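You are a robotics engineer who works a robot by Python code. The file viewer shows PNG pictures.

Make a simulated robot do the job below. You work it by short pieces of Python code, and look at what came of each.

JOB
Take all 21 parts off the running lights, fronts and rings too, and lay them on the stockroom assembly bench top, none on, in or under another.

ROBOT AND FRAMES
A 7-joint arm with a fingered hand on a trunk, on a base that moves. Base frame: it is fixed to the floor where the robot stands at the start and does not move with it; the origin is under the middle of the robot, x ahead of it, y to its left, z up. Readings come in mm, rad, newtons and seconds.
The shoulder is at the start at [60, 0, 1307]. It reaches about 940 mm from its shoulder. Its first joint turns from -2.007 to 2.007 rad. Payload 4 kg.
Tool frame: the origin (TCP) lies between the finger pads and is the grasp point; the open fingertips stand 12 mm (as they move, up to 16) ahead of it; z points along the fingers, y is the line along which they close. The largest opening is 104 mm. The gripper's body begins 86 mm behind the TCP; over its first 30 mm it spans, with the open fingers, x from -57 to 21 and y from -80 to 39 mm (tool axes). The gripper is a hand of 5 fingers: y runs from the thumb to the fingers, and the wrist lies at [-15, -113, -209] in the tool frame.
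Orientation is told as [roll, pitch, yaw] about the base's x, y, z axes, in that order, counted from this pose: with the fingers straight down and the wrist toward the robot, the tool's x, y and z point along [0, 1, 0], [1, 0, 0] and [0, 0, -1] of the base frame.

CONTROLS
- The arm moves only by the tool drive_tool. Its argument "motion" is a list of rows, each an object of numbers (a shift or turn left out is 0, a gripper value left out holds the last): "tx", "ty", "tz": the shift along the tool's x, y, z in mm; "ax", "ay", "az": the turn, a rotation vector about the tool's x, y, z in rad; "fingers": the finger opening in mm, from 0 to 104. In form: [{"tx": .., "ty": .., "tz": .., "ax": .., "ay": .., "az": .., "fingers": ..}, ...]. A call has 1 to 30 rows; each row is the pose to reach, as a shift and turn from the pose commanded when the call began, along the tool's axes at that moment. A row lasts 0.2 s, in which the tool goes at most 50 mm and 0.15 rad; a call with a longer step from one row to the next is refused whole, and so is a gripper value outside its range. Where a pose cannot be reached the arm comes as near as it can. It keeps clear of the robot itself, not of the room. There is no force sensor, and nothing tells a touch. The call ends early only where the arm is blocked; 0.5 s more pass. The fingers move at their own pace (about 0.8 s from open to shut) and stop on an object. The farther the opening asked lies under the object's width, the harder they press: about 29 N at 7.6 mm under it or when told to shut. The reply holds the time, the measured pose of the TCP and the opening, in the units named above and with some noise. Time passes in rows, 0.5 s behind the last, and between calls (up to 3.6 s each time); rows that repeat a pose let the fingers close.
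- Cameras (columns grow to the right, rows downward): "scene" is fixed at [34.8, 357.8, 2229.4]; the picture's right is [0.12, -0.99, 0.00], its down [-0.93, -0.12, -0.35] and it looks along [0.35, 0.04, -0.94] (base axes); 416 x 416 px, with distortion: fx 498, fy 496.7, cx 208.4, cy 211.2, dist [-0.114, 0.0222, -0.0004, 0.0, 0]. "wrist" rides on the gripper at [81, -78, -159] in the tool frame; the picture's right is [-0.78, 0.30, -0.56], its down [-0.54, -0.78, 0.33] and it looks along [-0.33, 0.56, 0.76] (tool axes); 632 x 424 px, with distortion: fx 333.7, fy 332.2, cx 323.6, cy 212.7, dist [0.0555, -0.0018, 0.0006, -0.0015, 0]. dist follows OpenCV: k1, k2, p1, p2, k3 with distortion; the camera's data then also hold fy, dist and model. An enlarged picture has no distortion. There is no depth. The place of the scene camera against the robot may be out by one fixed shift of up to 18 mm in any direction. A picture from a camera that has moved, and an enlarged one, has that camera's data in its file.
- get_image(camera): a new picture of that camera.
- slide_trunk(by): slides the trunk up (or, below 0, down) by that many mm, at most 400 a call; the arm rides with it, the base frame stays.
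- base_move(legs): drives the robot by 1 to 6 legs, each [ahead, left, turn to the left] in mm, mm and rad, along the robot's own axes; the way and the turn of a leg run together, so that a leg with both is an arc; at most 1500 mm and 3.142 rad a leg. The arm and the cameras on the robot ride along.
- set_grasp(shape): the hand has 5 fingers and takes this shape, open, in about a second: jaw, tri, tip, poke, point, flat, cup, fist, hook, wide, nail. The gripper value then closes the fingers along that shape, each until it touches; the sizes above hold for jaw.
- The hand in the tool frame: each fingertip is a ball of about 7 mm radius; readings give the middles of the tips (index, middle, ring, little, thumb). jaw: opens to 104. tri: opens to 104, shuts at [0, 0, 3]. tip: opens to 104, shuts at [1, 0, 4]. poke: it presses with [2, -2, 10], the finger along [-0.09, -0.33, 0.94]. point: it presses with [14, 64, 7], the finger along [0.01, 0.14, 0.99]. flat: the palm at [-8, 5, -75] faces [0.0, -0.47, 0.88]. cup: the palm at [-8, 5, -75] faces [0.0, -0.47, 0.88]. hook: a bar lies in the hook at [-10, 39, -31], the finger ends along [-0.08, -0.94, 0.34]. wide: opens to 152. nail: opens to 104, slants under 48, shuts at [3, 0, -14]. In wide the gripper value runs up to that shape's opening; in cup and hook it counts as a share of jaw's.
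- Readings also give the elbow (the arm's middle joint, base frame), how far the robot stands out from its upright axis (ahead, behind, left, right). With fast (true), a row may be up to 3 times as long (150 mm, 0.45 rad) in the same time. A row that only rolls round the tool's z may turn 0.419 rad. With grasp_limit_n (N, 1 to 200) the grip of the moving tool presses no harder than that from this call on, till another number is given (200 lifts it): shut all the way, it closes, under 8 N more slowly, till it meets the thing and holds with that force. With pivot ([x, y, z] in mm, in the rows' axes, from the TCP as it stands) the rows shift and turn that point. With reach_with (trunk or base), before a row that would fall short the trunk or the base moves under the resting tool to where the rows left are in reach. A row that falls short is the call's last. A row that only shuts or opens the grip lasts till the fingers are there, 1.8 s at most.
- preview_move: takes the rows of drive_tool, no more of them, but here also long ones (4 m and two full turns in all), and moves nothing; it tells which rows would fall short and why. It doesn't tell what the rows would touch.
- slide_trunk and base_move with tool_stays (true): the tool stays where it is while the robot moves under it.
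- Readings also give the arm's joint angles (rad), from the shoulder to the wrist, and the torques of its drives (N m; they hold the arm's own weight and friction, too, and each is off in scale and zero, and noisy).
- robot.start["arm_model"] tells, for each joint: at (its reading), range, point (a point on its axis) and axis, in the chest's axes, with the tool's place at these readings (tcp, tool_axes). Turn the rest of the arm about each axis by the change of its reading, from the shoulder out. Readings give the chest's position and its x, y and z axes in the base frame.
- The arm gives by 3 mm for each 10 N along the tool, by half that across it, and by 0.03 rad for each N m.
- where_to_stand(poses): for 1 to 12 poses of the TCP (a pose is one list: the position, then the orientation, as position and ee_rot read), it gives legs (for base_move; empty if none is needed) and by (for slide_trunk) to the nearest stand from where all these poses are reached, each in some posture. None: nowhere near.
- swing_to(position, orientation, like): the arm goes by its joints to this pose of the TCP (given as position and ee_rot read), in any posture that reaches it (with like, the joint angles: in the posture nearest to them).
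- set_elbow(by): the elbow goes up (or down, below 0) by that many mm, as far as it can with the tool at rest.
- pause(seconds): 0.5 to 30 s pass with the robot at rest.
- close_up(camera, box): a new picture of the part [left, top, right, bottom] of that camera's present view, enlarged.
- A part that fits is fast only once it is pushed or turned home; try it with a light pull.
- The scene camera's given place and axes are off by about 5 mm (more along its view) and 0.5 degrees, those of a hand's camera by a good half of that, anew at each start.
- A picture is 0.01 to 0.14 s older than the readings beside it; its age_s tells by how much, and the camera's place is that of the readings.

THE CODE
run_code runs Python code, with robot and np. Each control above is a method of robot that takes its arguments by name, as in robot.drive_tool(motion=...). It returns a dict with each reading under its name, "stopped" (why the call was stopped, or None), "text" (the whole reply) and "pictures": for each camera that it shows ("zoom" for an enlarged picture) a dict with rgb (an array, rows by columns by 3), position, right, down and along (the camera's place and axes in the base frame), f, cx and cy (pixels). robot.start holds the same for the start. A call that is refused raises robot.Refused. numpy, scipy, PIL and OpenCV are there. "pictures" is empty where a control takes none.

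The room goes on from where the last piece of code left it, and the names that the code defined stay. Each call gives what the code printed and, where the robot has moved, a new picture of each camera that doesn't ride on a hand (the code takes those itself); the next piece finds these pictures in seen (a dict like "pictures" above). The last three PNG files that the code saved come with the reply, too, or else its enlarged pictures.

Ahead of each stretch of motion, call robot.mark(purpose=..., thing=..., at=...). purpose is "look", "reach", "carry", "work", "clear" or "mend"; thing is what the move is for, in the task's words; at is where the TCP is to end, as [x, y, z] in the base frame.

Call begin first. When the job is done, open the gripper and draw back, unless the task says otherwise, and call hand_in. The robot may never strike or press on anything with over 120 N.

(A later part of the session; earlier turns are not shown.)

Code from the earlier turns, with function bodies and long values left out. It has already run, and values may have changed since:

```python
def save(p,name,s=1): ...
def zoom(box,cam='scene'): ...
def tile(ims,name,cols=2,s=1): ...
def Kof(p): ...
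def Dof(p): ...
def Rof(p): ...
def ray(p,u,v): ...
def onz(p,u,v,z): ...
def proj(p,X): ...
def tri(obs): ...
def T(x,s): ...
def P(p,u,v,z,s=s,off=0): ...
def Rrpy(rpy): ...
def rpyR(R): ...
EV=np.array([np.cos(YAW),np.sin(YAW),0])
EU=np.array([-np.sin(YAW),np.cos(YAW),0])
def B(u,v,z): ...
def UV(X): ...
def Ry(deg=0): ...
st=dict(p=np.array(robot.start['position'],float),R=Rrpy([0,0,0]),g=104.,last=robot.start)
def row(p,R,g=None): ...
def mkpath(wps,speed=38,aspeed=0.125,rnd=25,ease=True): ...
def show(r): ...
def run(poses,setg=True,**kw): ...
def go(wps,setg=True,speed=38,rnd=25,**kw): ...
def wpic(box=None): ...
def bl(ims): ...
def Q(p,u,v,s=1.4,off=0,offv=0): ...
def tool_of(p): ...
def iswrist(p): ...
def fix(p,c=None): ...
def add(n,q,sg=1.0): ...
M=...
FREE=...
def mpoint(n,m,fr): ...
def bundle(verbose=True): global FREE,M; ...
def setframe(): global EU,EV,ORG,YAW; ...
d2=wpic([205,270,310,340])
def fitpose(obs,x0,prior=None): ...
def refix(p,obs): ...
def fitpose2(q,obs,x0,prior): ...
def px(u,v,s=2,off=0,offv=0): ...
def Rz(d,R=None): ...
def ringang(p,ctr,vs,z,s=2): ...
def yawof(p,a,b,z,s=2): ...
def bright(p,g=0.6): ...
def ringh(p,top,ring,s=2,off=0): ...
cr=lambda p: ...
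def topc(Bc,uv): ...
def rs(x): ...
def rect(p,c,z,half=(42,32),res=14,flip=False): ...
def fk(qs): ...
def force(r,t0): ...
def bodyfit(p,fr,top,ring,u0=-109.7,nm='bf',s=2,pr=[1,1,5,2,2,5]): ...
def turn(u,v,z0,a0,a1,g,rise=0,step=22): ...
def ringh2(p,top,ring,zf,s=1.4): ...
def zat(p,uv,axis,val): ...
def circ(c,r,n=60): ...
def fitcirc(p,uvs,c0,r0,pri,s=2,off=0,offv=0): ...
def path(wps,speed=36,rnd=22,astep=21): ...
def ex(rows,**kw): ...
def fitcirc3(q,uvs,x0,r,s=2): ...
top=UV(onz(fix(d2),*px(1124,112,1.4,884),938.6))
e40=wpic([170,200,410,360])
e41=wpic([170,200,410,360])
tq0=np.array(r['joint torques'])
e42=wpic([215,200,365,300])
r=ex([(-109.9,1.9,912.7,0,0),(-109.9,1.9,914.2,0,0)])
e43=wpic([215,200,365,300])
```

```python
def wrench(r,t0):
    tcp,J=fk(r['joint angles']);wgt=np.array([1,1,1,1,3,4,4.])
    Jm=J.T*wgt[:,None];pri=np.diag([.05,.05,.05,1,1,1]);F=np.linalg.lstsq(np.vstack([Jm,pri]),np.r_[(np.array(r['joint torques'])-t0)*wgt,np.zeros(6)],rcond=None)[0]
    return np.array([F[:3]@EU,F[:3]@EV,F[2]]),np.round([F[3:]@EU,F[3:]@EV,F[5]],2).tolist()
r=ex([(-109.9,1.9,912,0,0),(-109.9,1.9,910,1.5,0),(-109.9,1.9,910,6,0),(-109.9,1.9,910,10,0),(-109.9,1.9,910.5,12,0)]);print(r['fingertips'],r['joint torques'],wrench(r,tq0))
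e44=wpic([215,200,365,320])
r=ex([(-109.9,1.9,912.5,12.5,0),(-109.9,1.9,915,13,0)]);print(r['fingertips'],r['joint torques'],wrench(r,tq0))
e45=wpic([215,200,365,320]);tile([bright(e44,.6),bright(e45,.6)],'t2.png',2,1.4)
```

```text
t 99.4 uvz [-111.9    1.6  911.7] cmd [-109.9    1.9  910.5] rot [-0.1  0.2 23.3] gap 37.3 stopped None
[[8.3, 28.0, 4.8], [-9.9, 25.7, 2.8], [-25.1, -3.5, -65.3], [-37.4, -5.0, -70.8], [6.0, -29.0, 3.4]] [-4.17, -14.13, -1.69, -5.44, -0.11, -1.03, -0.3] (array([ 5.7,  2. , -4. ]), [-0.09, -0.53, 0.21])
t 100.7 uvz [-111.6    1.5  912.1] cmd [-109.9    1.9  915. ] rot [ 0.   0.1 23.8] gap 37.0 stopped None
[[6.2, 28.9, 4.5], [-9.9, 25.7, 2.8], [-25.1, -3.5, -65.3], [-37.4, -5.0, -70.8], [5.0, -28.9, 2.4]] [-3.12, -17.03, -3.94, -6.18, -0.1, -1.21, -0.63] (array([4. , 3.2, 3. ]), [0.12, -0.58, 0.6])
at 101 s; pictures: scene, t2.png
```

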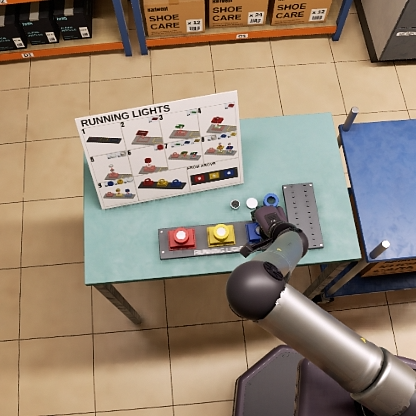

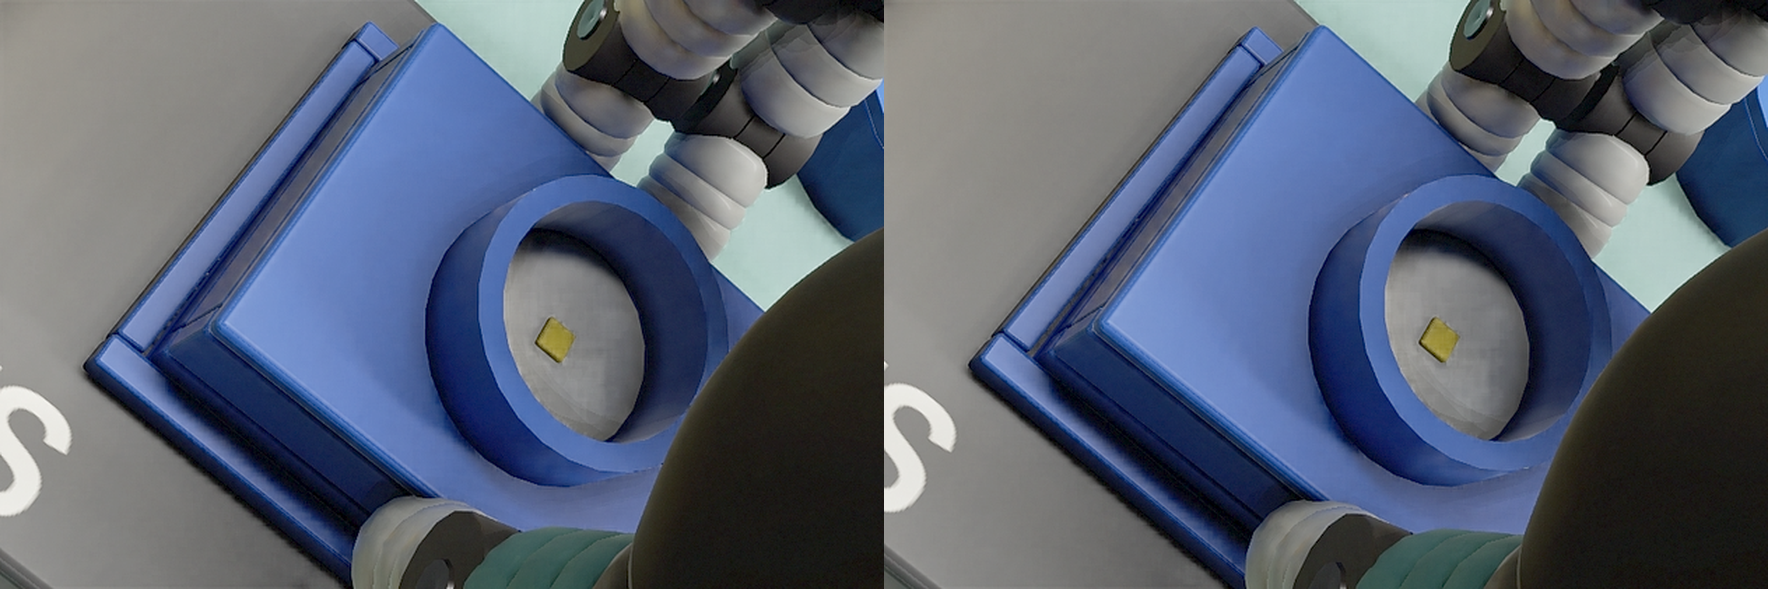

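```python
r=ex([(-110.3,1.9,916.5,14.5,0),(-110.5,1.9,918.5,15.5,0)]);print(r['fingertips'],r['joint torques'],wrench(r,tq0))
e46=wpic([215,200,365,320]);tile([bright(e45,.6),bright(e46,.6)],'t2.png',2,1.4)
```

```text
t 101.6 uvz [-109.3    0.7  914.9] cmd [-110.5    1.9  918.5] rot [ 0.3  0.2 26.1] gap 37.0 stopped None
[[6.2, 28.9, 4.5], [-9.9, 25.7, 2.8], [-25.1, -3.5, -65.3], [-37.4, -5.0, -70.8], [4.6, -28.6, 2.8]] [-2.35, -17.27, -4.27, -6.14, -0.04, -1.28, -1.0] (array([2.6, 3.7, 3.2]), [-0.17, -0.46, 0.93])
at 102 s; pictures: scene, t2.png
```

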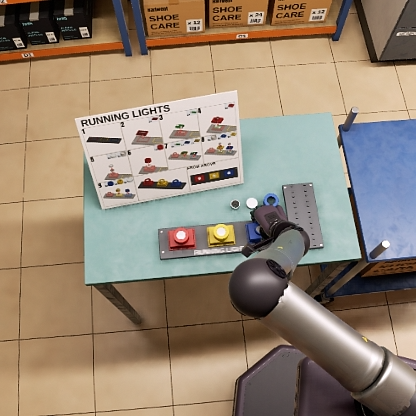

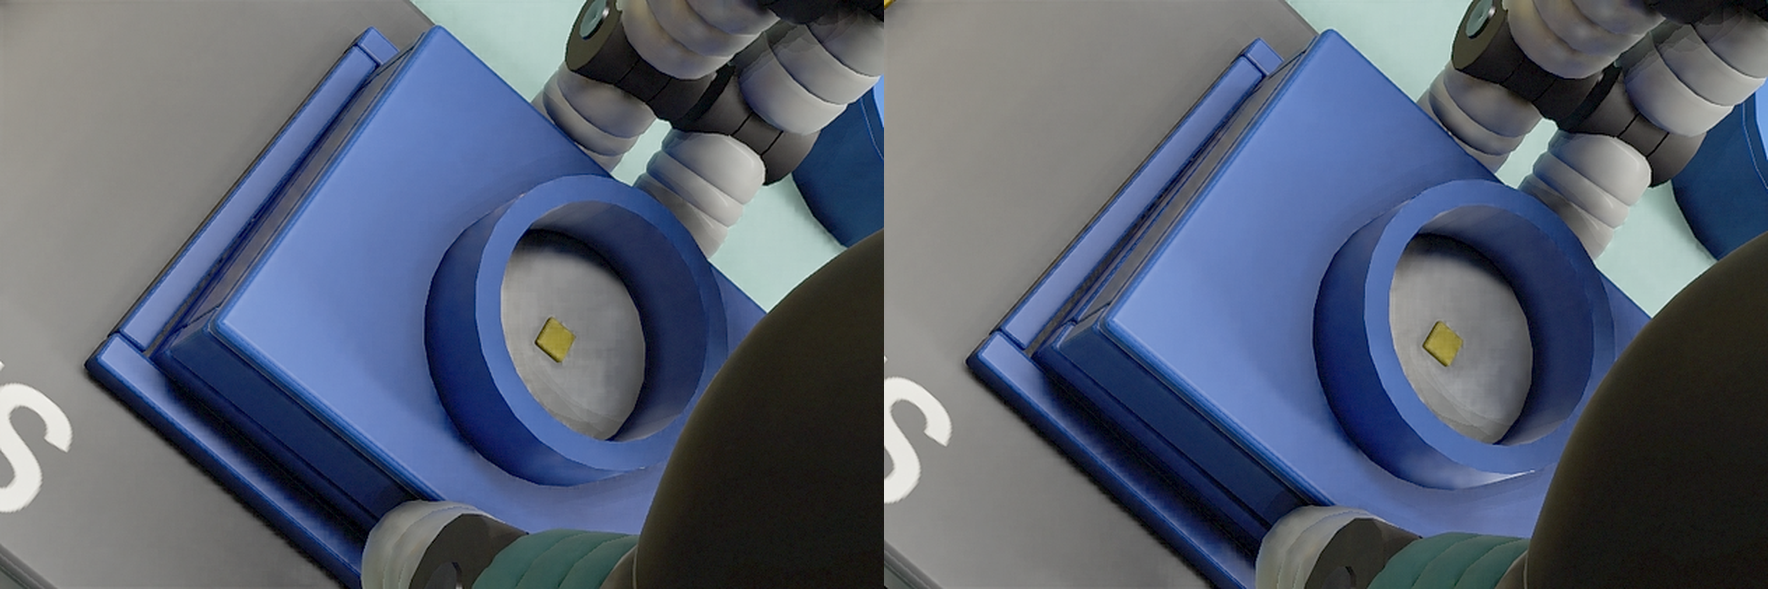

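```python
h1=wpic([205,245,295,305]);h2=wpic([235,195,325,255]);tile([bright(h1,.5),bright(h2,.5)],'t1.png',2,1.4)
sz=zoom([240,212,280,252]);save(bright(sz,.6),'t2.png',2)
```

```text
at 102 s; pictures: t1.png, t2.png
```

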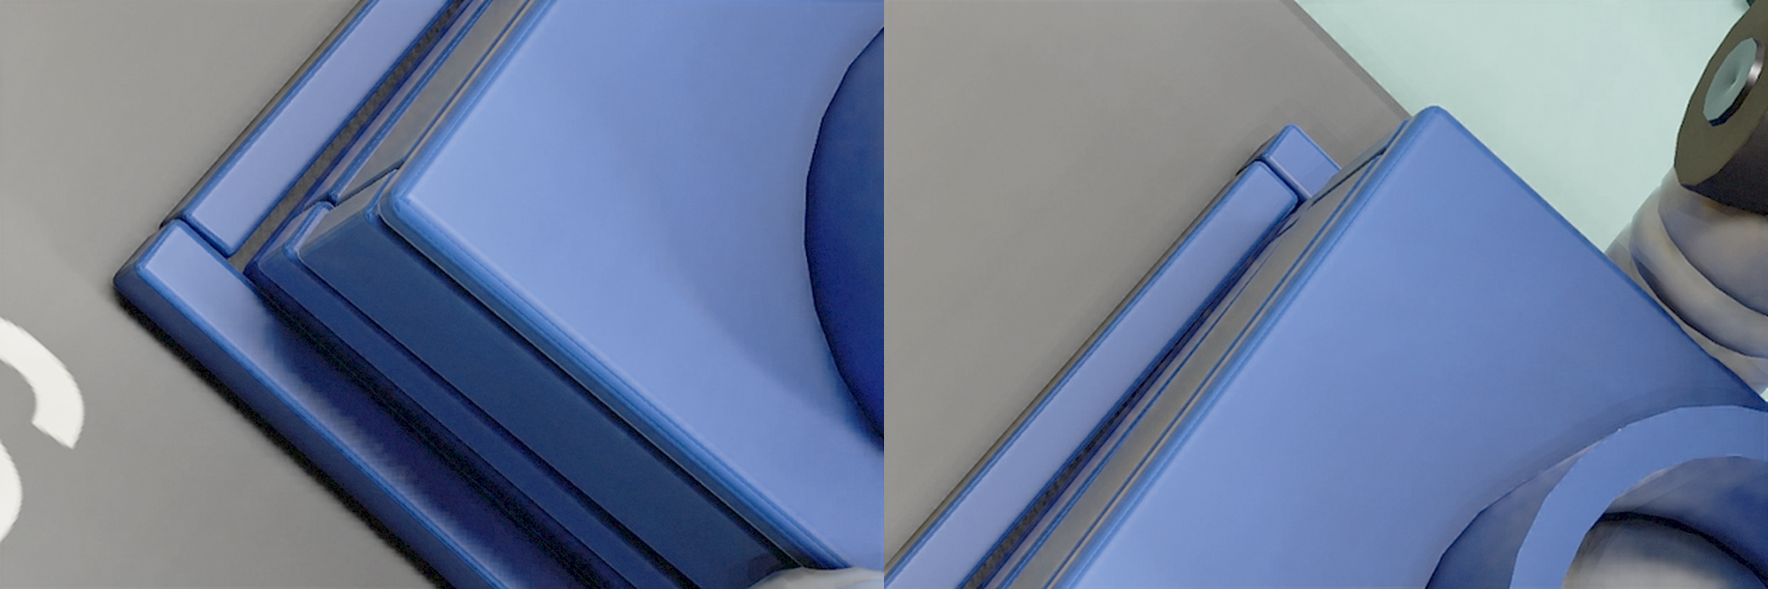

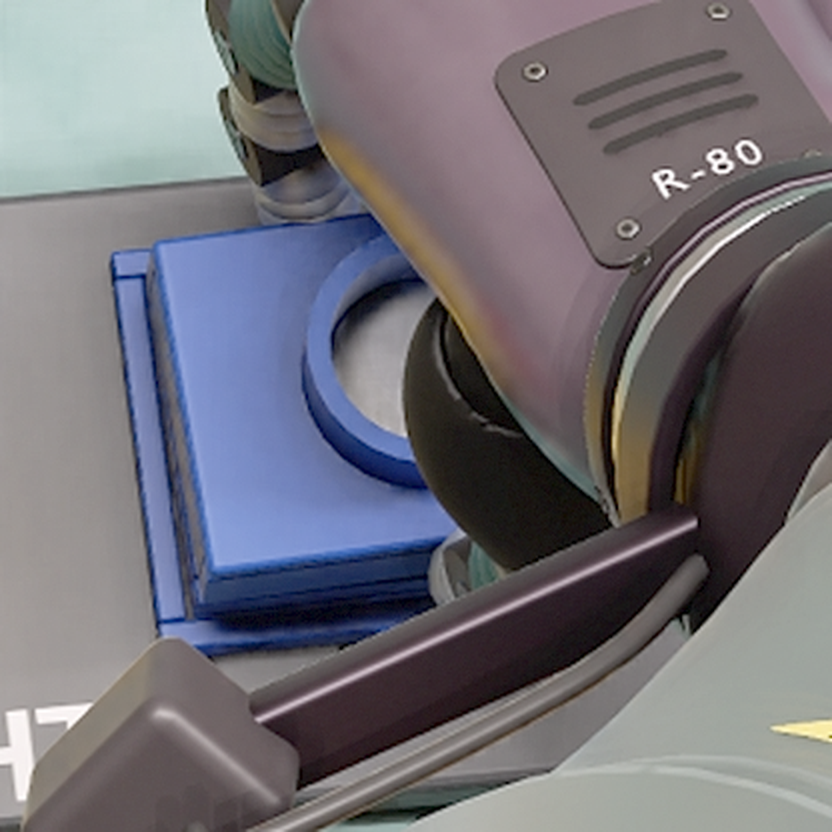

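```python
r=ex([(-110.3,1.9,916.5,12,0),(-110.1,1.9,915.2,7,0),(-109.9,1.9,914.8,3,0)]);print(r['fingertips'],r['joint torques'],wrench(r,tq0))
e47=wpic([215,200,365,320]);tile([bright(e46,.6),bright(e47,.6)],'t2.png',2,1.4)
```

```text
t 102.8 uvz [-108.7   -1.4  914.8] cmd [-109.9    1.9  914.8] rot [ 0.1  0.  14.1] gap 35.3 stopped None
[[9.3, 28.0, 3.9], [-7.6, 28.0, 3.9], [-25.1, -3.5, -65.3], [-37.4, -5.0, -70.8], [-2.5, -28.4, 1.1]] [-1.7, -13.93, -4.28, -2.88, -0.15, -0.38, -0.73] (array([-0.6, -0.1,  0.4]), [-0.39, -0.27, 0.6])
at 103 s; pictures: scene, t2.png
```

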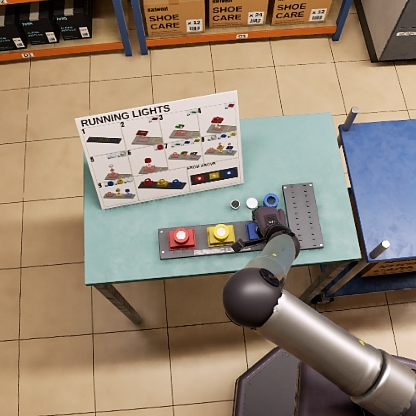

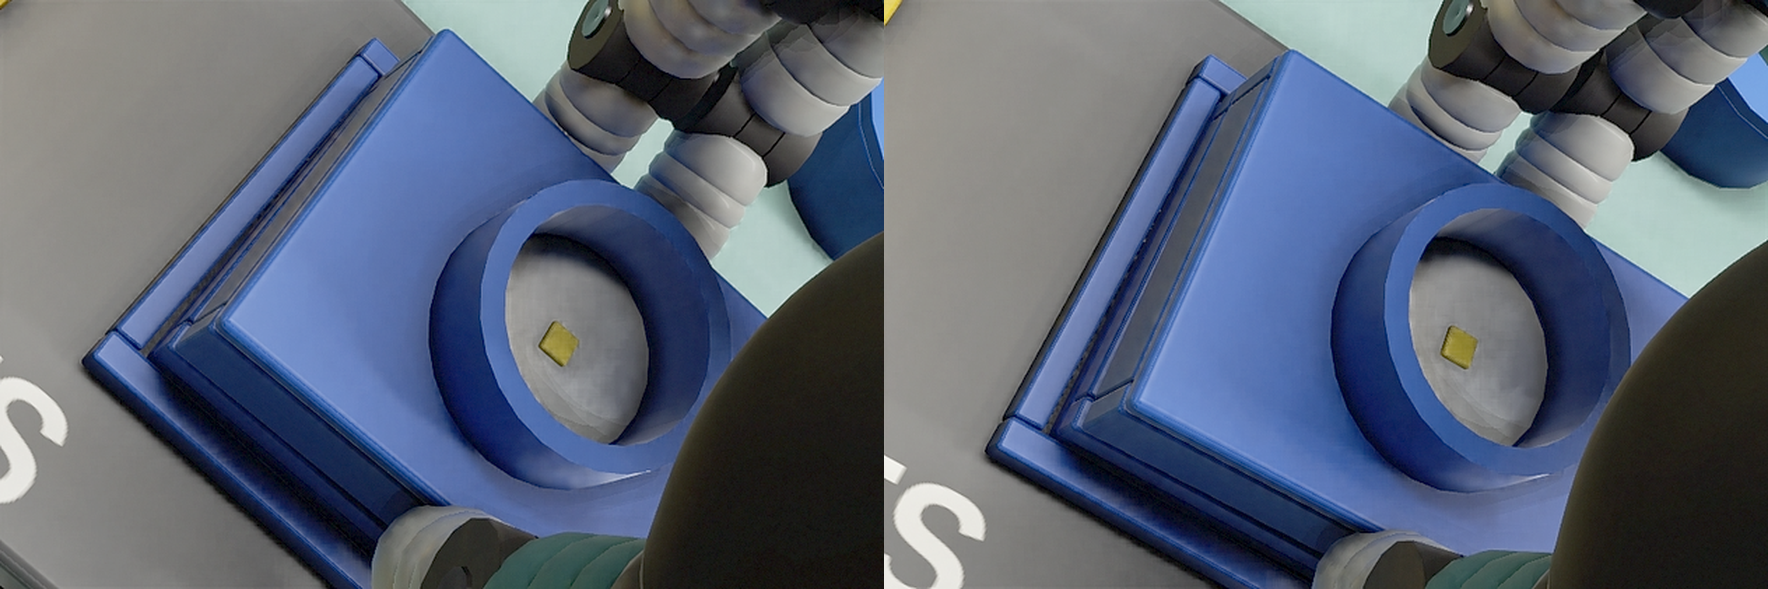

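```python
r=ex([(-109.7,2.1,914.8,0.5,0),(-109.6,2.3,914.8,-1.5,0)]);print(r['fingertips'],r['joint torques'],wrench(r,tq0))
e48=wpic([215,200,365,320]);h1=wpic([205,255,295,315]);tile([bright(e48,.6),bright(h1,.5)],'t2.png',2,1.4)
```

```text
t 103.8 uvz [-108.4   -1.3  914.6] cmd [-109.6    2.3  914.8] rot [0.1 0.1 9.9] gap 35.4 stopped None
[[11.5, 26.8, 4.6], [-7.6, 28.0, 3.9], [-25.1, -3.5, -65.3], [-37.4, -5.0, -70.8], [-4.5, -27.9, 2.4]] [0.5, -14.23, -4.47, -1.37, -0.08, -0.06, -0.45] (array([-3.9, -1.2,  2.5]), [-0.05, 0.35, 0.6])
at 104 s; pictures: scene, t2.png
```

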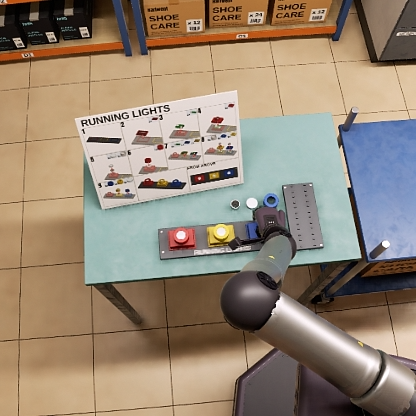

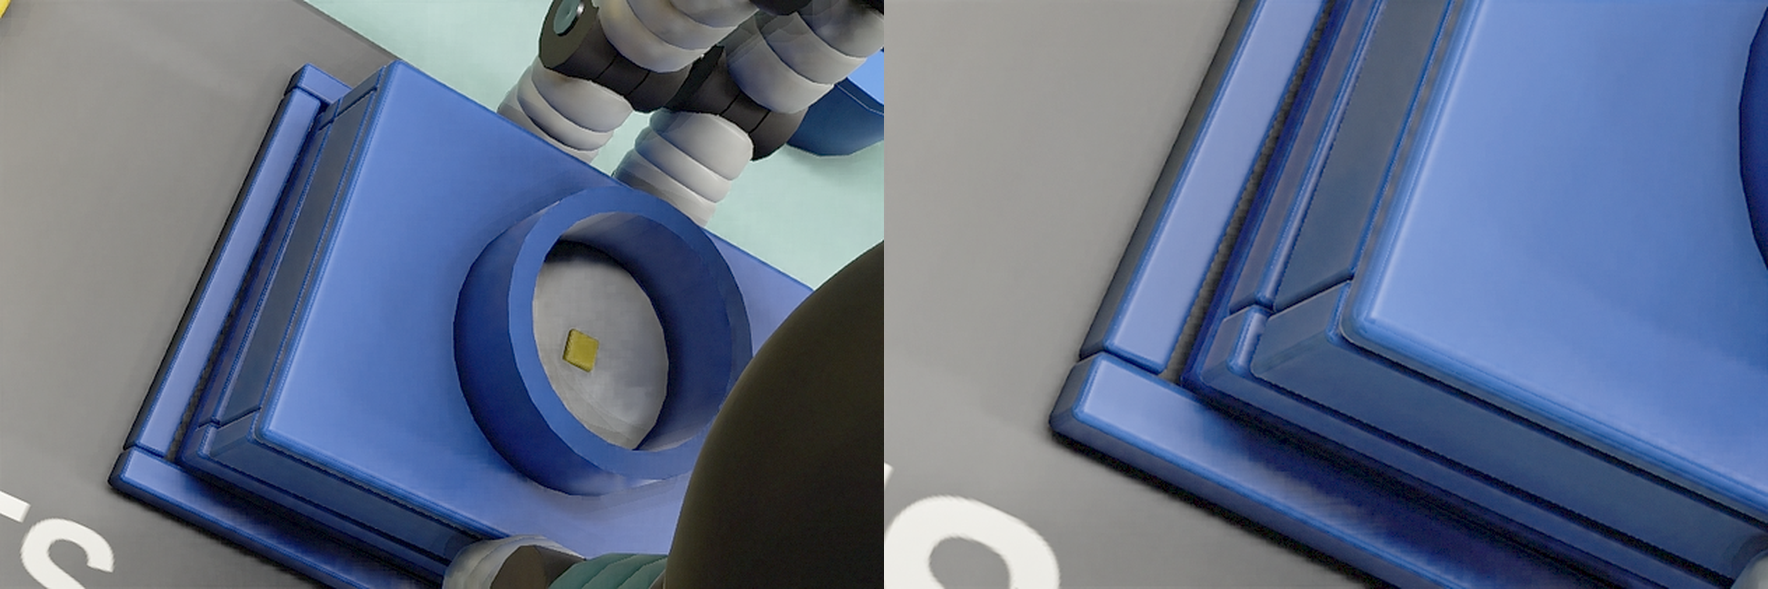

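```python
r=ex([(-109.8,2,912.8,0,0),(-109.9,1.9,912,0,54),(-109.9,1.9,911.5,0.5,54)]);print(r['fingertips'])
e49=wpic([215,200,365,320])
r=ex([(-109.9,1.9,911.5,0.5,0)]*2,grasp_limit_n=8);print(r['fingertips'])
r=ex([(-109.9,1.9,z,0.5,0) for z in (913,915,917.5)]);print(r['fingertips'])
e50=wpic([215,200,365,320]);tile([bright(e49,.6),bright(e50,.6)],'t2.png',2,1.4)
```

```text
t 105.6 uvz [-110.5   -1.3  912.3] cmd [-109.9    1.9  911.5] rot [-0.1  0.3 12.7] gap 54.2 stopped None
[[8.3, 33.2, 4.6], [-8.1, 34.1, 4.6], [-25.6, -7.1, -56.0], [-36.7, -9.1, -61.9], [-0.3, -35.5, 3.6]]
t 107.3 uvz [-110.4   -1.2  912.2] cmd [-109.9    1.9  911.5] rot [-0.1  0.3 12.7] gap 43.7 stopped None
[[9.3, 28.2, 4.1], [-7.9, 27.8, 4.1], [-25.2, -7.7, -62.3], [-35.9, -6.9, -68.6], [0.1, -30.2, 2.7]]
t 108.3 uvz [-108.8   -0.   916.9] cmd [-109.9    1.9  917.5] rot [-0.1  0.3 12.7] gap 43.1 stopped None
[[9.3, 28.2, 4.1], [-7.9, 27.8, 4.1], [-24.5, -5.4, -65.5], [-36.1, -5.2, -71.5], [0.1, -30.2, 2.7]]
at 108 s; pictures: scene, t2.png
```

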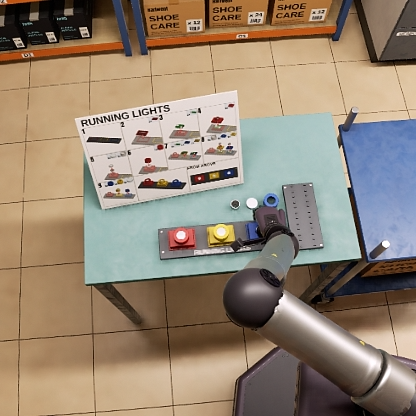

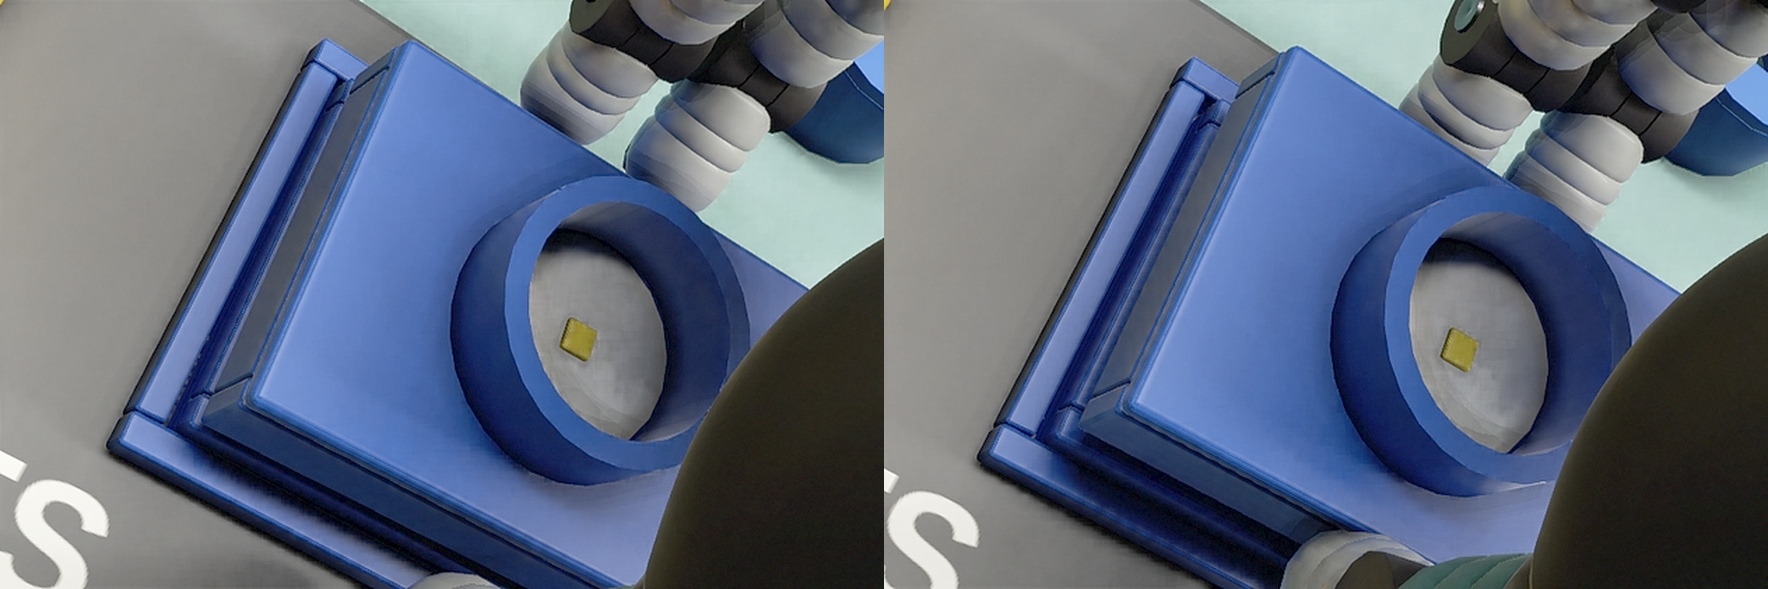

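```python
robot.mark(purpose='carry',thing='blue front',at=list(B(-142,180,893)))
r=ex([(-109.9,1.9,922,0.5,0),(-109.9,1.9,932,0.5,0),(-109.9,4,946,0.3,0)],grasp_limit_n=10)
e51=wpic([170,200,410,360])
r=ex(path([(-115,40,955,0),(-142,180,945),(-142,180,900)],speed=36)+[(-142,180,896,0,0),(-142,180,893.3,0,0)])
e52=wpic([190,190,400,330]);sz=zoom([243,212,278,247])
robot.mark(purpose='clear',thing='blue front',at=list(B(-142,180,940)))
r=ex([(-142,180,893.5,0,58),(-142,180,894.5,0,62)])
e53=wpic([190,190,400,330])
save(bright(e51,.7),'t2.png',2);tile([bright(e52,.8),bright(e53,.8),bright(sz,.8)],'t1.png',3,1)
```

```text
t 109.3 uvz [-109.6    1.   946. ] cmd [-109.9    4.   946. ] rot [-0.1  0.3 12.7] gap 42.1 stopped None
t 111.6 uvz [-142.   179.6  893.1] cmd [-142.   180.   893.3] rot [ 0.2  0.1 12.1] gap 42.1 stopped None
t 113.3 uvz [-141.8  177.7  893.5] cmd [-142.   180.   894.5] rot [ 0.2  0.1 12.1] gap 60.7 stopped None
at 113 s; pictures: scene, t2.png, t1.png
```

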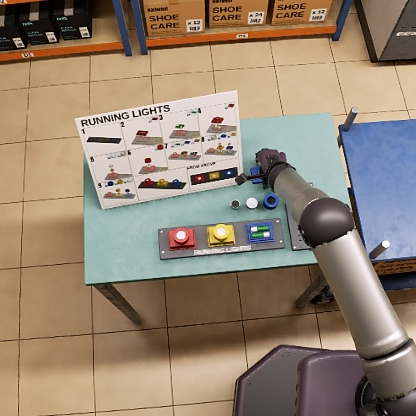

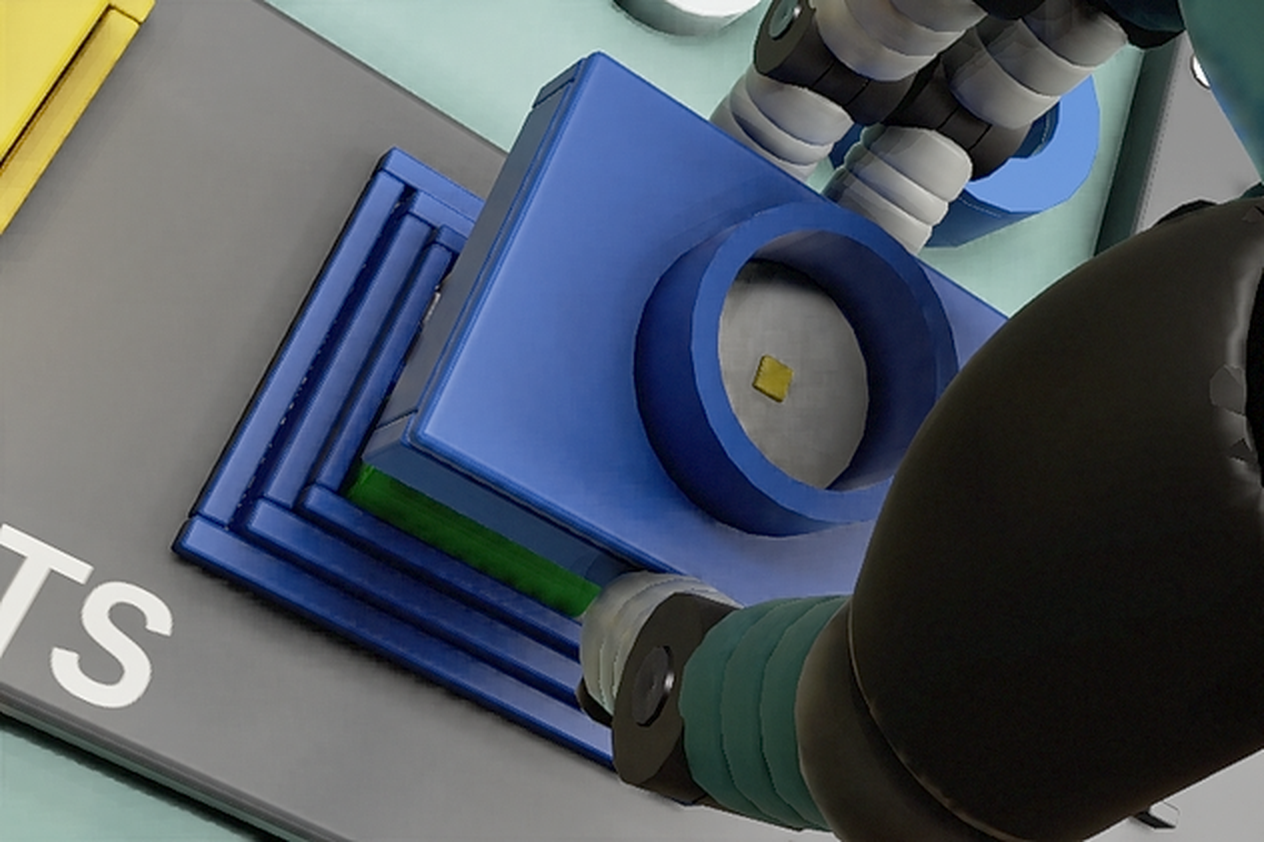

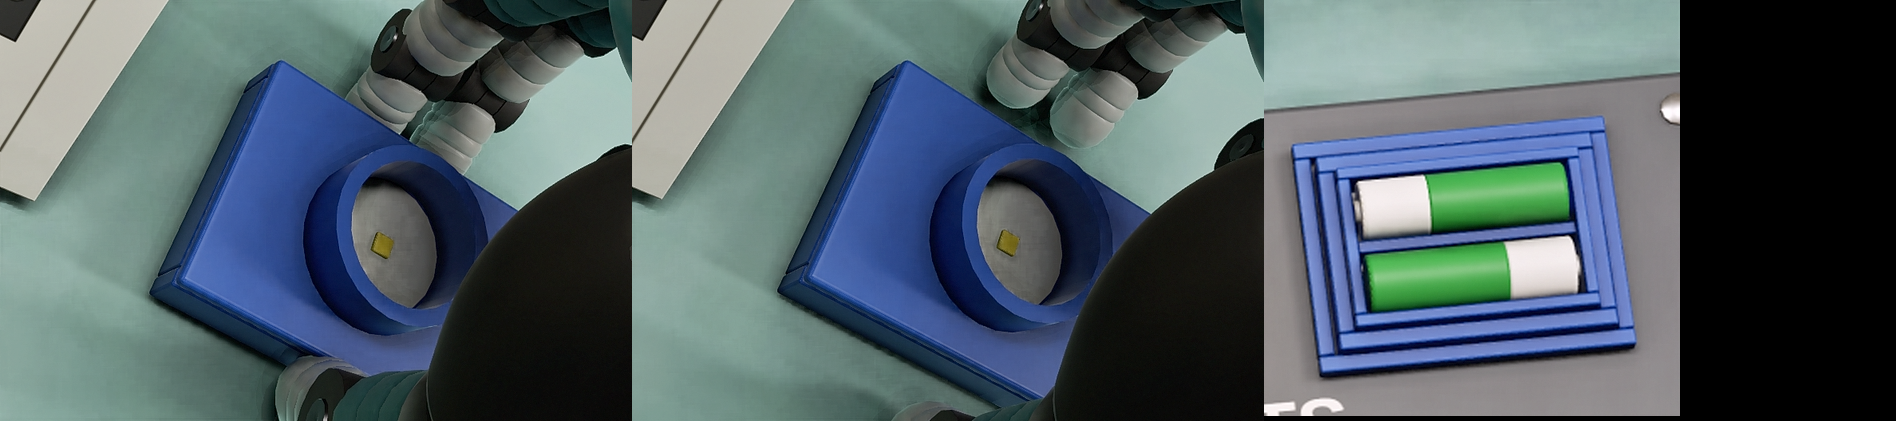

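```python
for nm,u in (('yellow',0),('red',110)):
    for a0,a1 in ((-110,0),(0,210)):
        angs=np.arange(0,a0-1,-10) if a0<0 else np.arange(0,a1+1,15)
        t=robot.preview_move(motion=[row(B(-142,180,960),Ry(0)),row(B(u,0,960),Ry(0))]+[row(B(u,0,929),Ry(a)) for a in angs])['text']
        print(nm,list(angs),t.split('\n')[0][:300])
```

```text
yellow [np.int64(0), np.int64(-10), np.int64(-20), np.int64(-30), np.int64(-40), np.int64(-50), np.int64(-60), np.int64(-70), np.int64(-80), np.int64(-90), np.int64(-100), np.int64(-110)] every row is in reach
yellow [np.int64(0), np.int64(15), np.int64(30), np.int64(45), np.int64(60), np.int64(75), np.int64(90), np.int64(105), np.int64(120), np.int64(135), np.int64(150), np.int64(165), np.int64(180), np.int64(195), np.int64(210)] every row is in reach
red [np.int64(0), np.int64(-10), np.int64(-20), np.int64(-30), np.int64(-40), np.int64(-50), np.int64(-60), np.int64(-70), np.int64(-80), np.int64(-90), np.int64(-100), np.int64(-110)] would fall short: row 13, 14 (row 13: joint 4 at its end (1 is at the shoulder); short by 1.0 mm and 0.157 rad; no clear posture reaches the last pose from here; it does with the base 71.0 mm ahead and 71.0 to the left; it does with the tool turned by [0.524, -0.07, 0.0] rad about the base axes; wit
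red [np.int64(0), np.int64(15), np.int64(30), np.int64(45), np.int64(60), np.int64(75), np.int64(90), np.int64(105), np.int64(120), np.int64(135), np.int64(150), np.int64(165), np.int64(180), np.int64(195), np.int64(210)] would fall short: row 14, 15, 16, 17 (row 14: joint 4 at its end (1 is at the shoulder); short by 2.0 mm and 0.157 rad; no clear posture reaches the last pose from here; it does with the base 71.0 mm ahead and 71.0 to the left; it does with the tool turned by [0.349, -0.384, 0.0] rad about the base
at 113 s; pictures: scene
```

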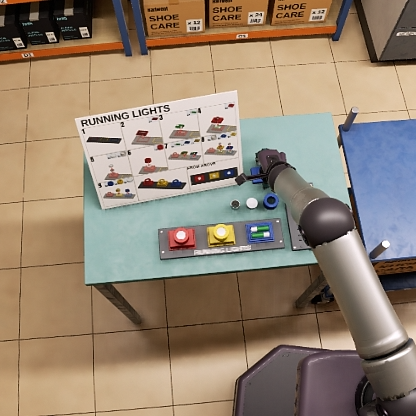

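```python
robot.mark(purpose='reach',thing='yellow ring',at=list(B(0,0,972)))
r=ex(path([(-142,180,948,0,62),(-110,-28,972,-100,60)],speed=40,astep=15),fast=True)
before=r
d=110*EU+30*EV
r=robot.base_move(legs=[[float(d[0]),float(d[1]),0]]);print(r['text'])
w6=wpic();save(w6,'w.png',2)
```

```text
t 115.9 uvz [-109.1  -28.7  970.6] cmd [-110.  -28.  972.] rot [ -0.1  -0.3 -87.9] gap 59.8 stopped None
t: 117.6
position: [465.3, 375.3, 972.2]
ee_rot: [-0.002, -0.004, -1.53]
finger_gap: 59.8
shape: tri
fingertips: [[9.7, 37.0, 3.7], [-8.9, 36.2, 4.3], [-24.7, -6.5, -55.9], [-35.9, -8.0, -61.8], [0.2, -37.3, 2.6]]
joint angles: [-1.086, 1.192, -0.487, 1.354, -0.009, 1.112, 2.321]
joint torques: [-0.46, -17.12, -2.95, -5.89, -0.9, 0.4, -0.21]
elbow: [220.5, 400.9, 1436.0]
trunk travel left (down, up): [-886.0, 104.0]
robot x, y, heading: [6.0, 109.2, 0.001]
stands out: [496.0, 276.0, 443.0, 276.0]
chest position: [8.1, 114.6, 1305.2]
chest axes: [[1.0, 0.0024, -0.0013], [-0.0024, 1.0, -0.0025], [0.0013, 0.0025, 1.0]]
at 118 s; pictures: scene, w.png
```

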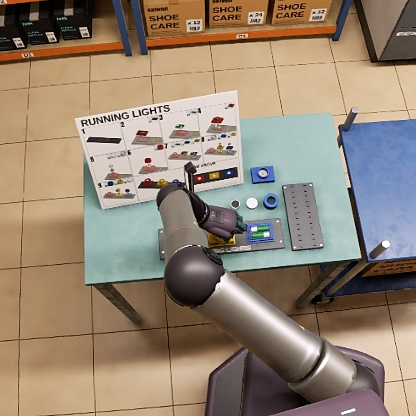

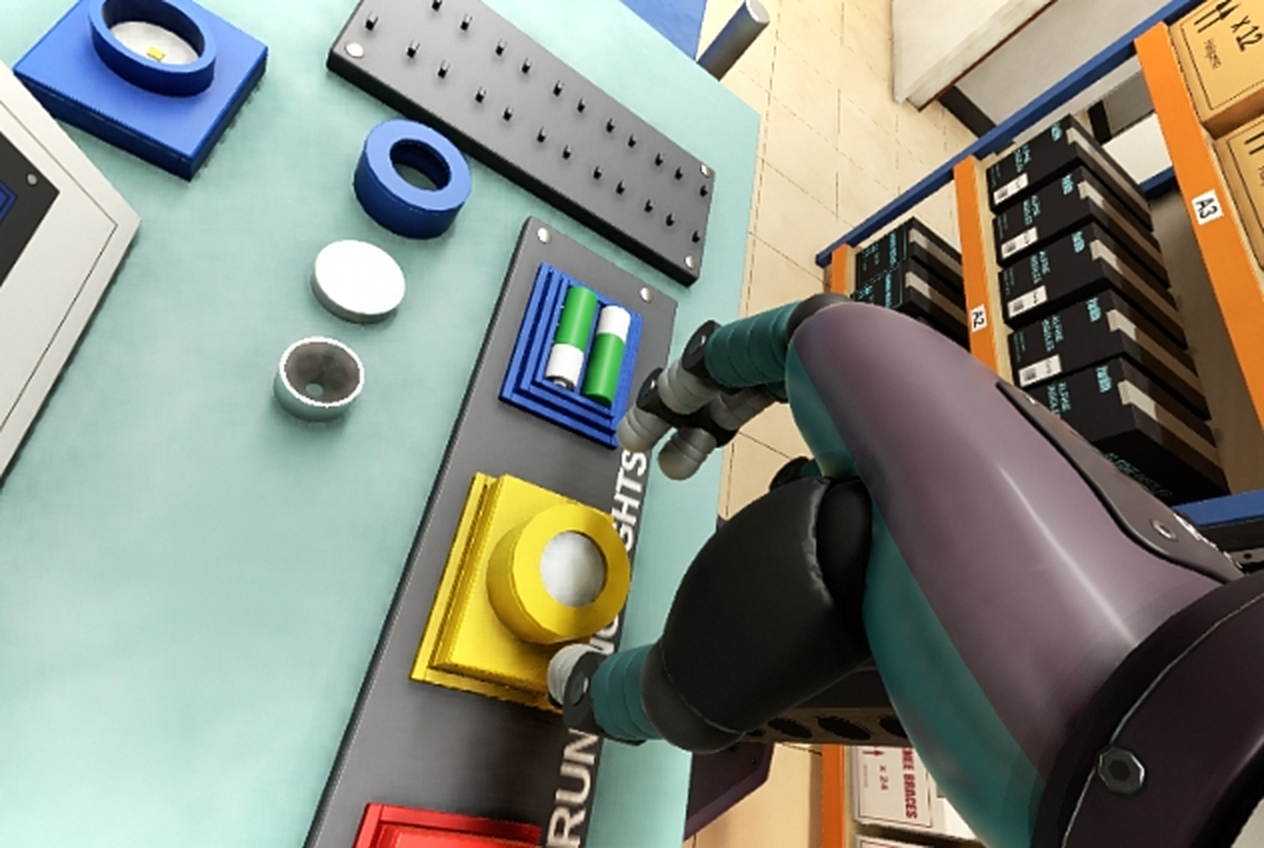

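```python
st['p']=B(-0.9,2.3,972.2);st['R']=Ry(-99.85);st['a']=-99.85
m1=wpic([235,120,345,230]);m2=wpic([190,225,340,365])
for n,uv in dict(scr_br=(544,234),scr_fr=(646,294),rack_bl=(355,50),rack_fl=(691,262),y_ring=(572,568),yf_br=(477,473),yf_bl=(412,677)).items():
    X=mpoint(n,M,FREE);print(n,UV(onz(fix(w6),*px(*uv),X[2]))-UV(X))
print(UV(tool_of(w6)[0]))
save(bright(m1,.8),'t1.png',2.5)
```

```text
scr_br [1.1 1.3 0. ]
scr_fr [1.7 1.5 0. ]
rack_bl [ 0.3 -0.7  0. ]
rack_fl [1.1 0.4 0. ]
y_ring [1.  1.1 0. ]
yf_br [1.4 0.4 0. ]
yf_bl [0.6 0.2 0. ]
[ -0.4   0.4 970.7]
at 118 s; pictures: t1.png
```

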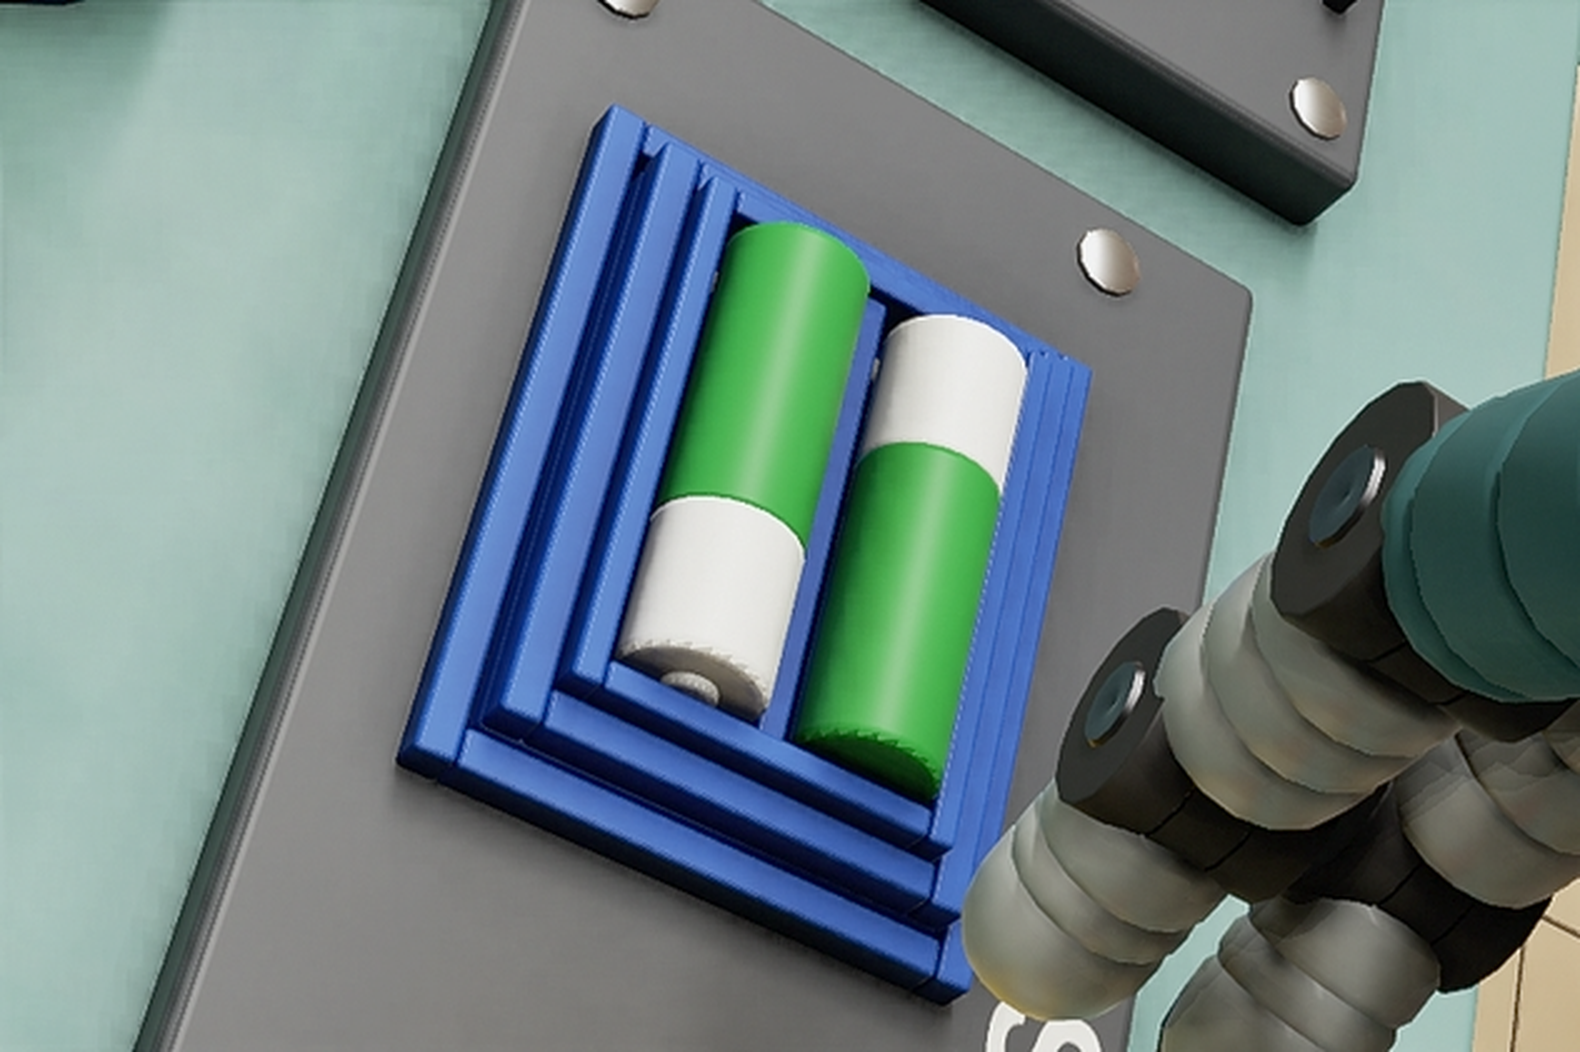

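```python
def trows(u,v,z0,a0,a1,g,rise=0,step=22.5):
    n=int(np.ceil(abs(a1-a0)/step))+1;w=np.ones(n);w[0]=.5;w[-1]=.5;f=np.cumsum(w)/w.sum()
    return [(u,v,z0+rise*k,a0+(a1-a0)*k,g) for k in f]
def stroke(u,v,z,name,a0=-100,a1=200,pre=0,rise=1.7):
    robot.mark(purpose='work',thing=name,at=list(B(u,v,z+pre+rise)))
    r=ex([(u,v,z,a0,0)]*2+trows(u,v,z+pre,a0,a1,0,rise),grasp_limit_n=22);print(r['fingertips'][0],r['fingertips'][4],r['trunk travel left (down, up)']);return r
def rewind(u,v,z,name,a1=200,a0=-100):
    robot.mark(purpose='reach',thing=name,at=list(B(u,v,z)))
    return ex([(u,v,z,a1,57)]+trows(u,v,z,a1,a0,57))
U,V=0.2,1.8
r=ex([(U,V,958,-100,60),(U,V,941,-100,58),(U,V,932,-100,57),(U,V,929,-100,57)])
y0=wpic([190,200,400,340])
r=stroke(U,V,929,'yellow ring',pre=-0.7)
y1=wpic([190,200,400,340])
tile([bright(y0,.9),bright(y1,.9)],'t1.png',2,1.4)
```

```text
t 119.0 uvz [  1.1   0.8 928. ] cmd [  0.2   1.8 929. ] rot [ -0.1  -0.2 -87.8] gap 56.9 stopped None
t 123.5 uvz [  0.1  -0.4 930.8] cmd [  0.2   1.8 930. ] rot [  -0.1   -0.1 -147.9] gap 30.7 stopped None
[9.4, 22.7, 4.7] [-0.1, -26.9, 2.9] [-886.0, 104.0]
at 124 s; pictures: scene, t1.png
```

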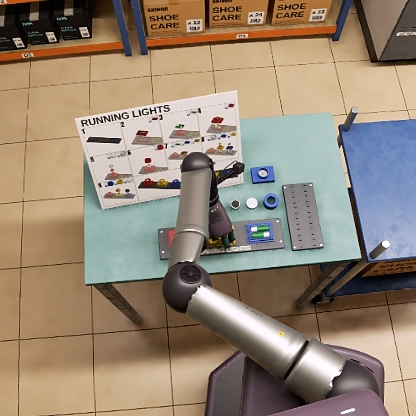

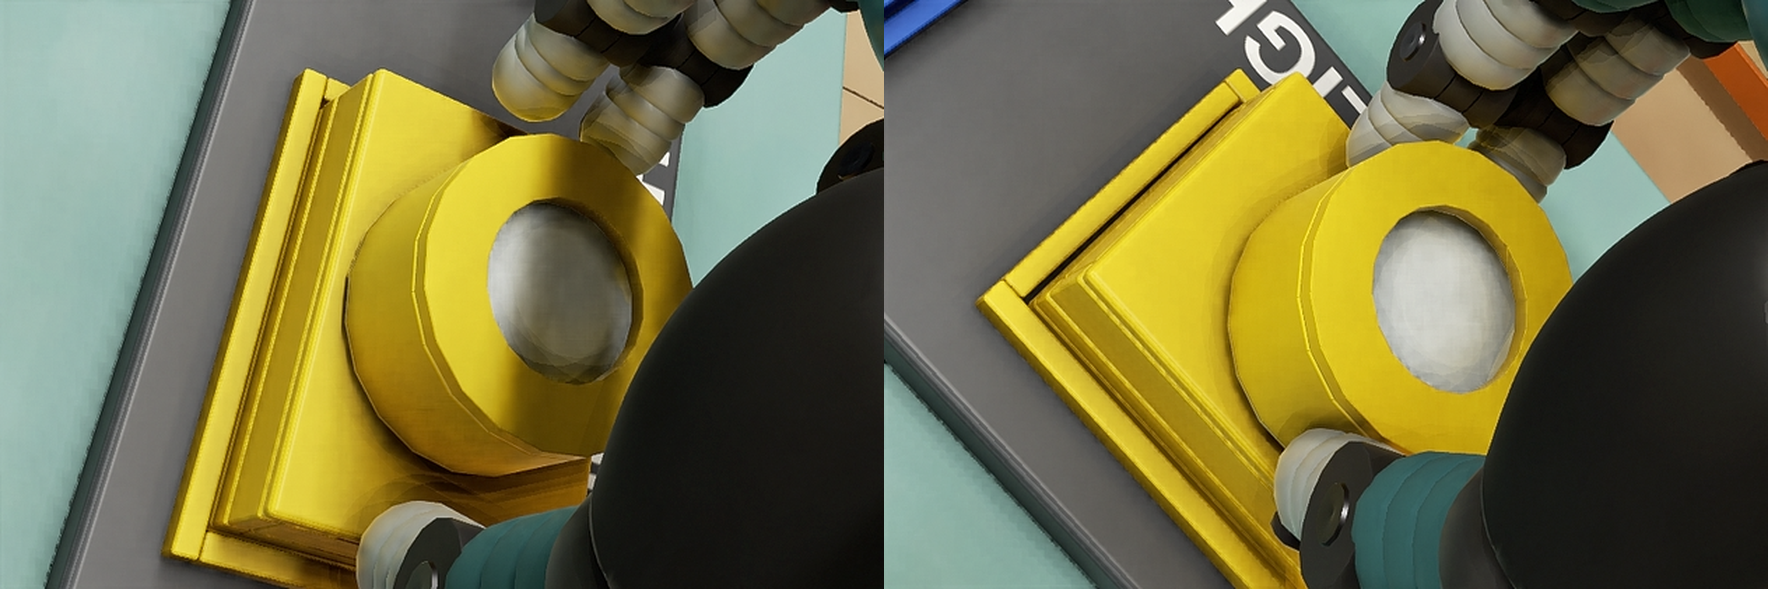

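```python
r=rewind(U,V,930,'yellow ring');r=stroke(U,V,930,'yellow ring',pre=-0.3,rise=1.6)
y2=wpic([190,200,400,340])
r=rewind(U,V,931.5,'yellow ring');r=stroke(U,V,931.5,'yellow ring',pre=1,rise=3.4)
y3=wpic([190,200,400,340])
tile([bright(y2,.9),bright(y3,.9)],'t1.png',2,1.4)
```

```text
t 128.3 uvz [  1.6  -2.9 928.7] cmd [  0.2   1.8 930. ] rot [ -0.3  -0.2 -88.1] gap 57.1 stopped None
t 133.3 uvz [  1.7  -1.5 929.3] cmd [  0.2   1.8 931.3] rot [  -0.2   -0.3 -147.7] gap 31.9 stopped None
[9.4, 22.6, 3.3] [0.3, -24.7, 3.4] [-886.0, 104.0]
t 138.1 uvz [  1.3  -1.9 931.5] cmd [  0.2   1.8 931.5] rot [ -0.3  -0.5 -87.9] gap 57.6 stopped None
t 143.1 uvz [  2.4  -0.3 935.1] cmd [  0.2   1.8 935.9] rot [  -0.1   -0.3 -147.9] gap 30.6 stopped None
[8.0, 23.0, 4.0] [-1.4, -24.8, 2.7] [-886.0, 104.0]
at 143 s; pictures: scene, t1.png
```

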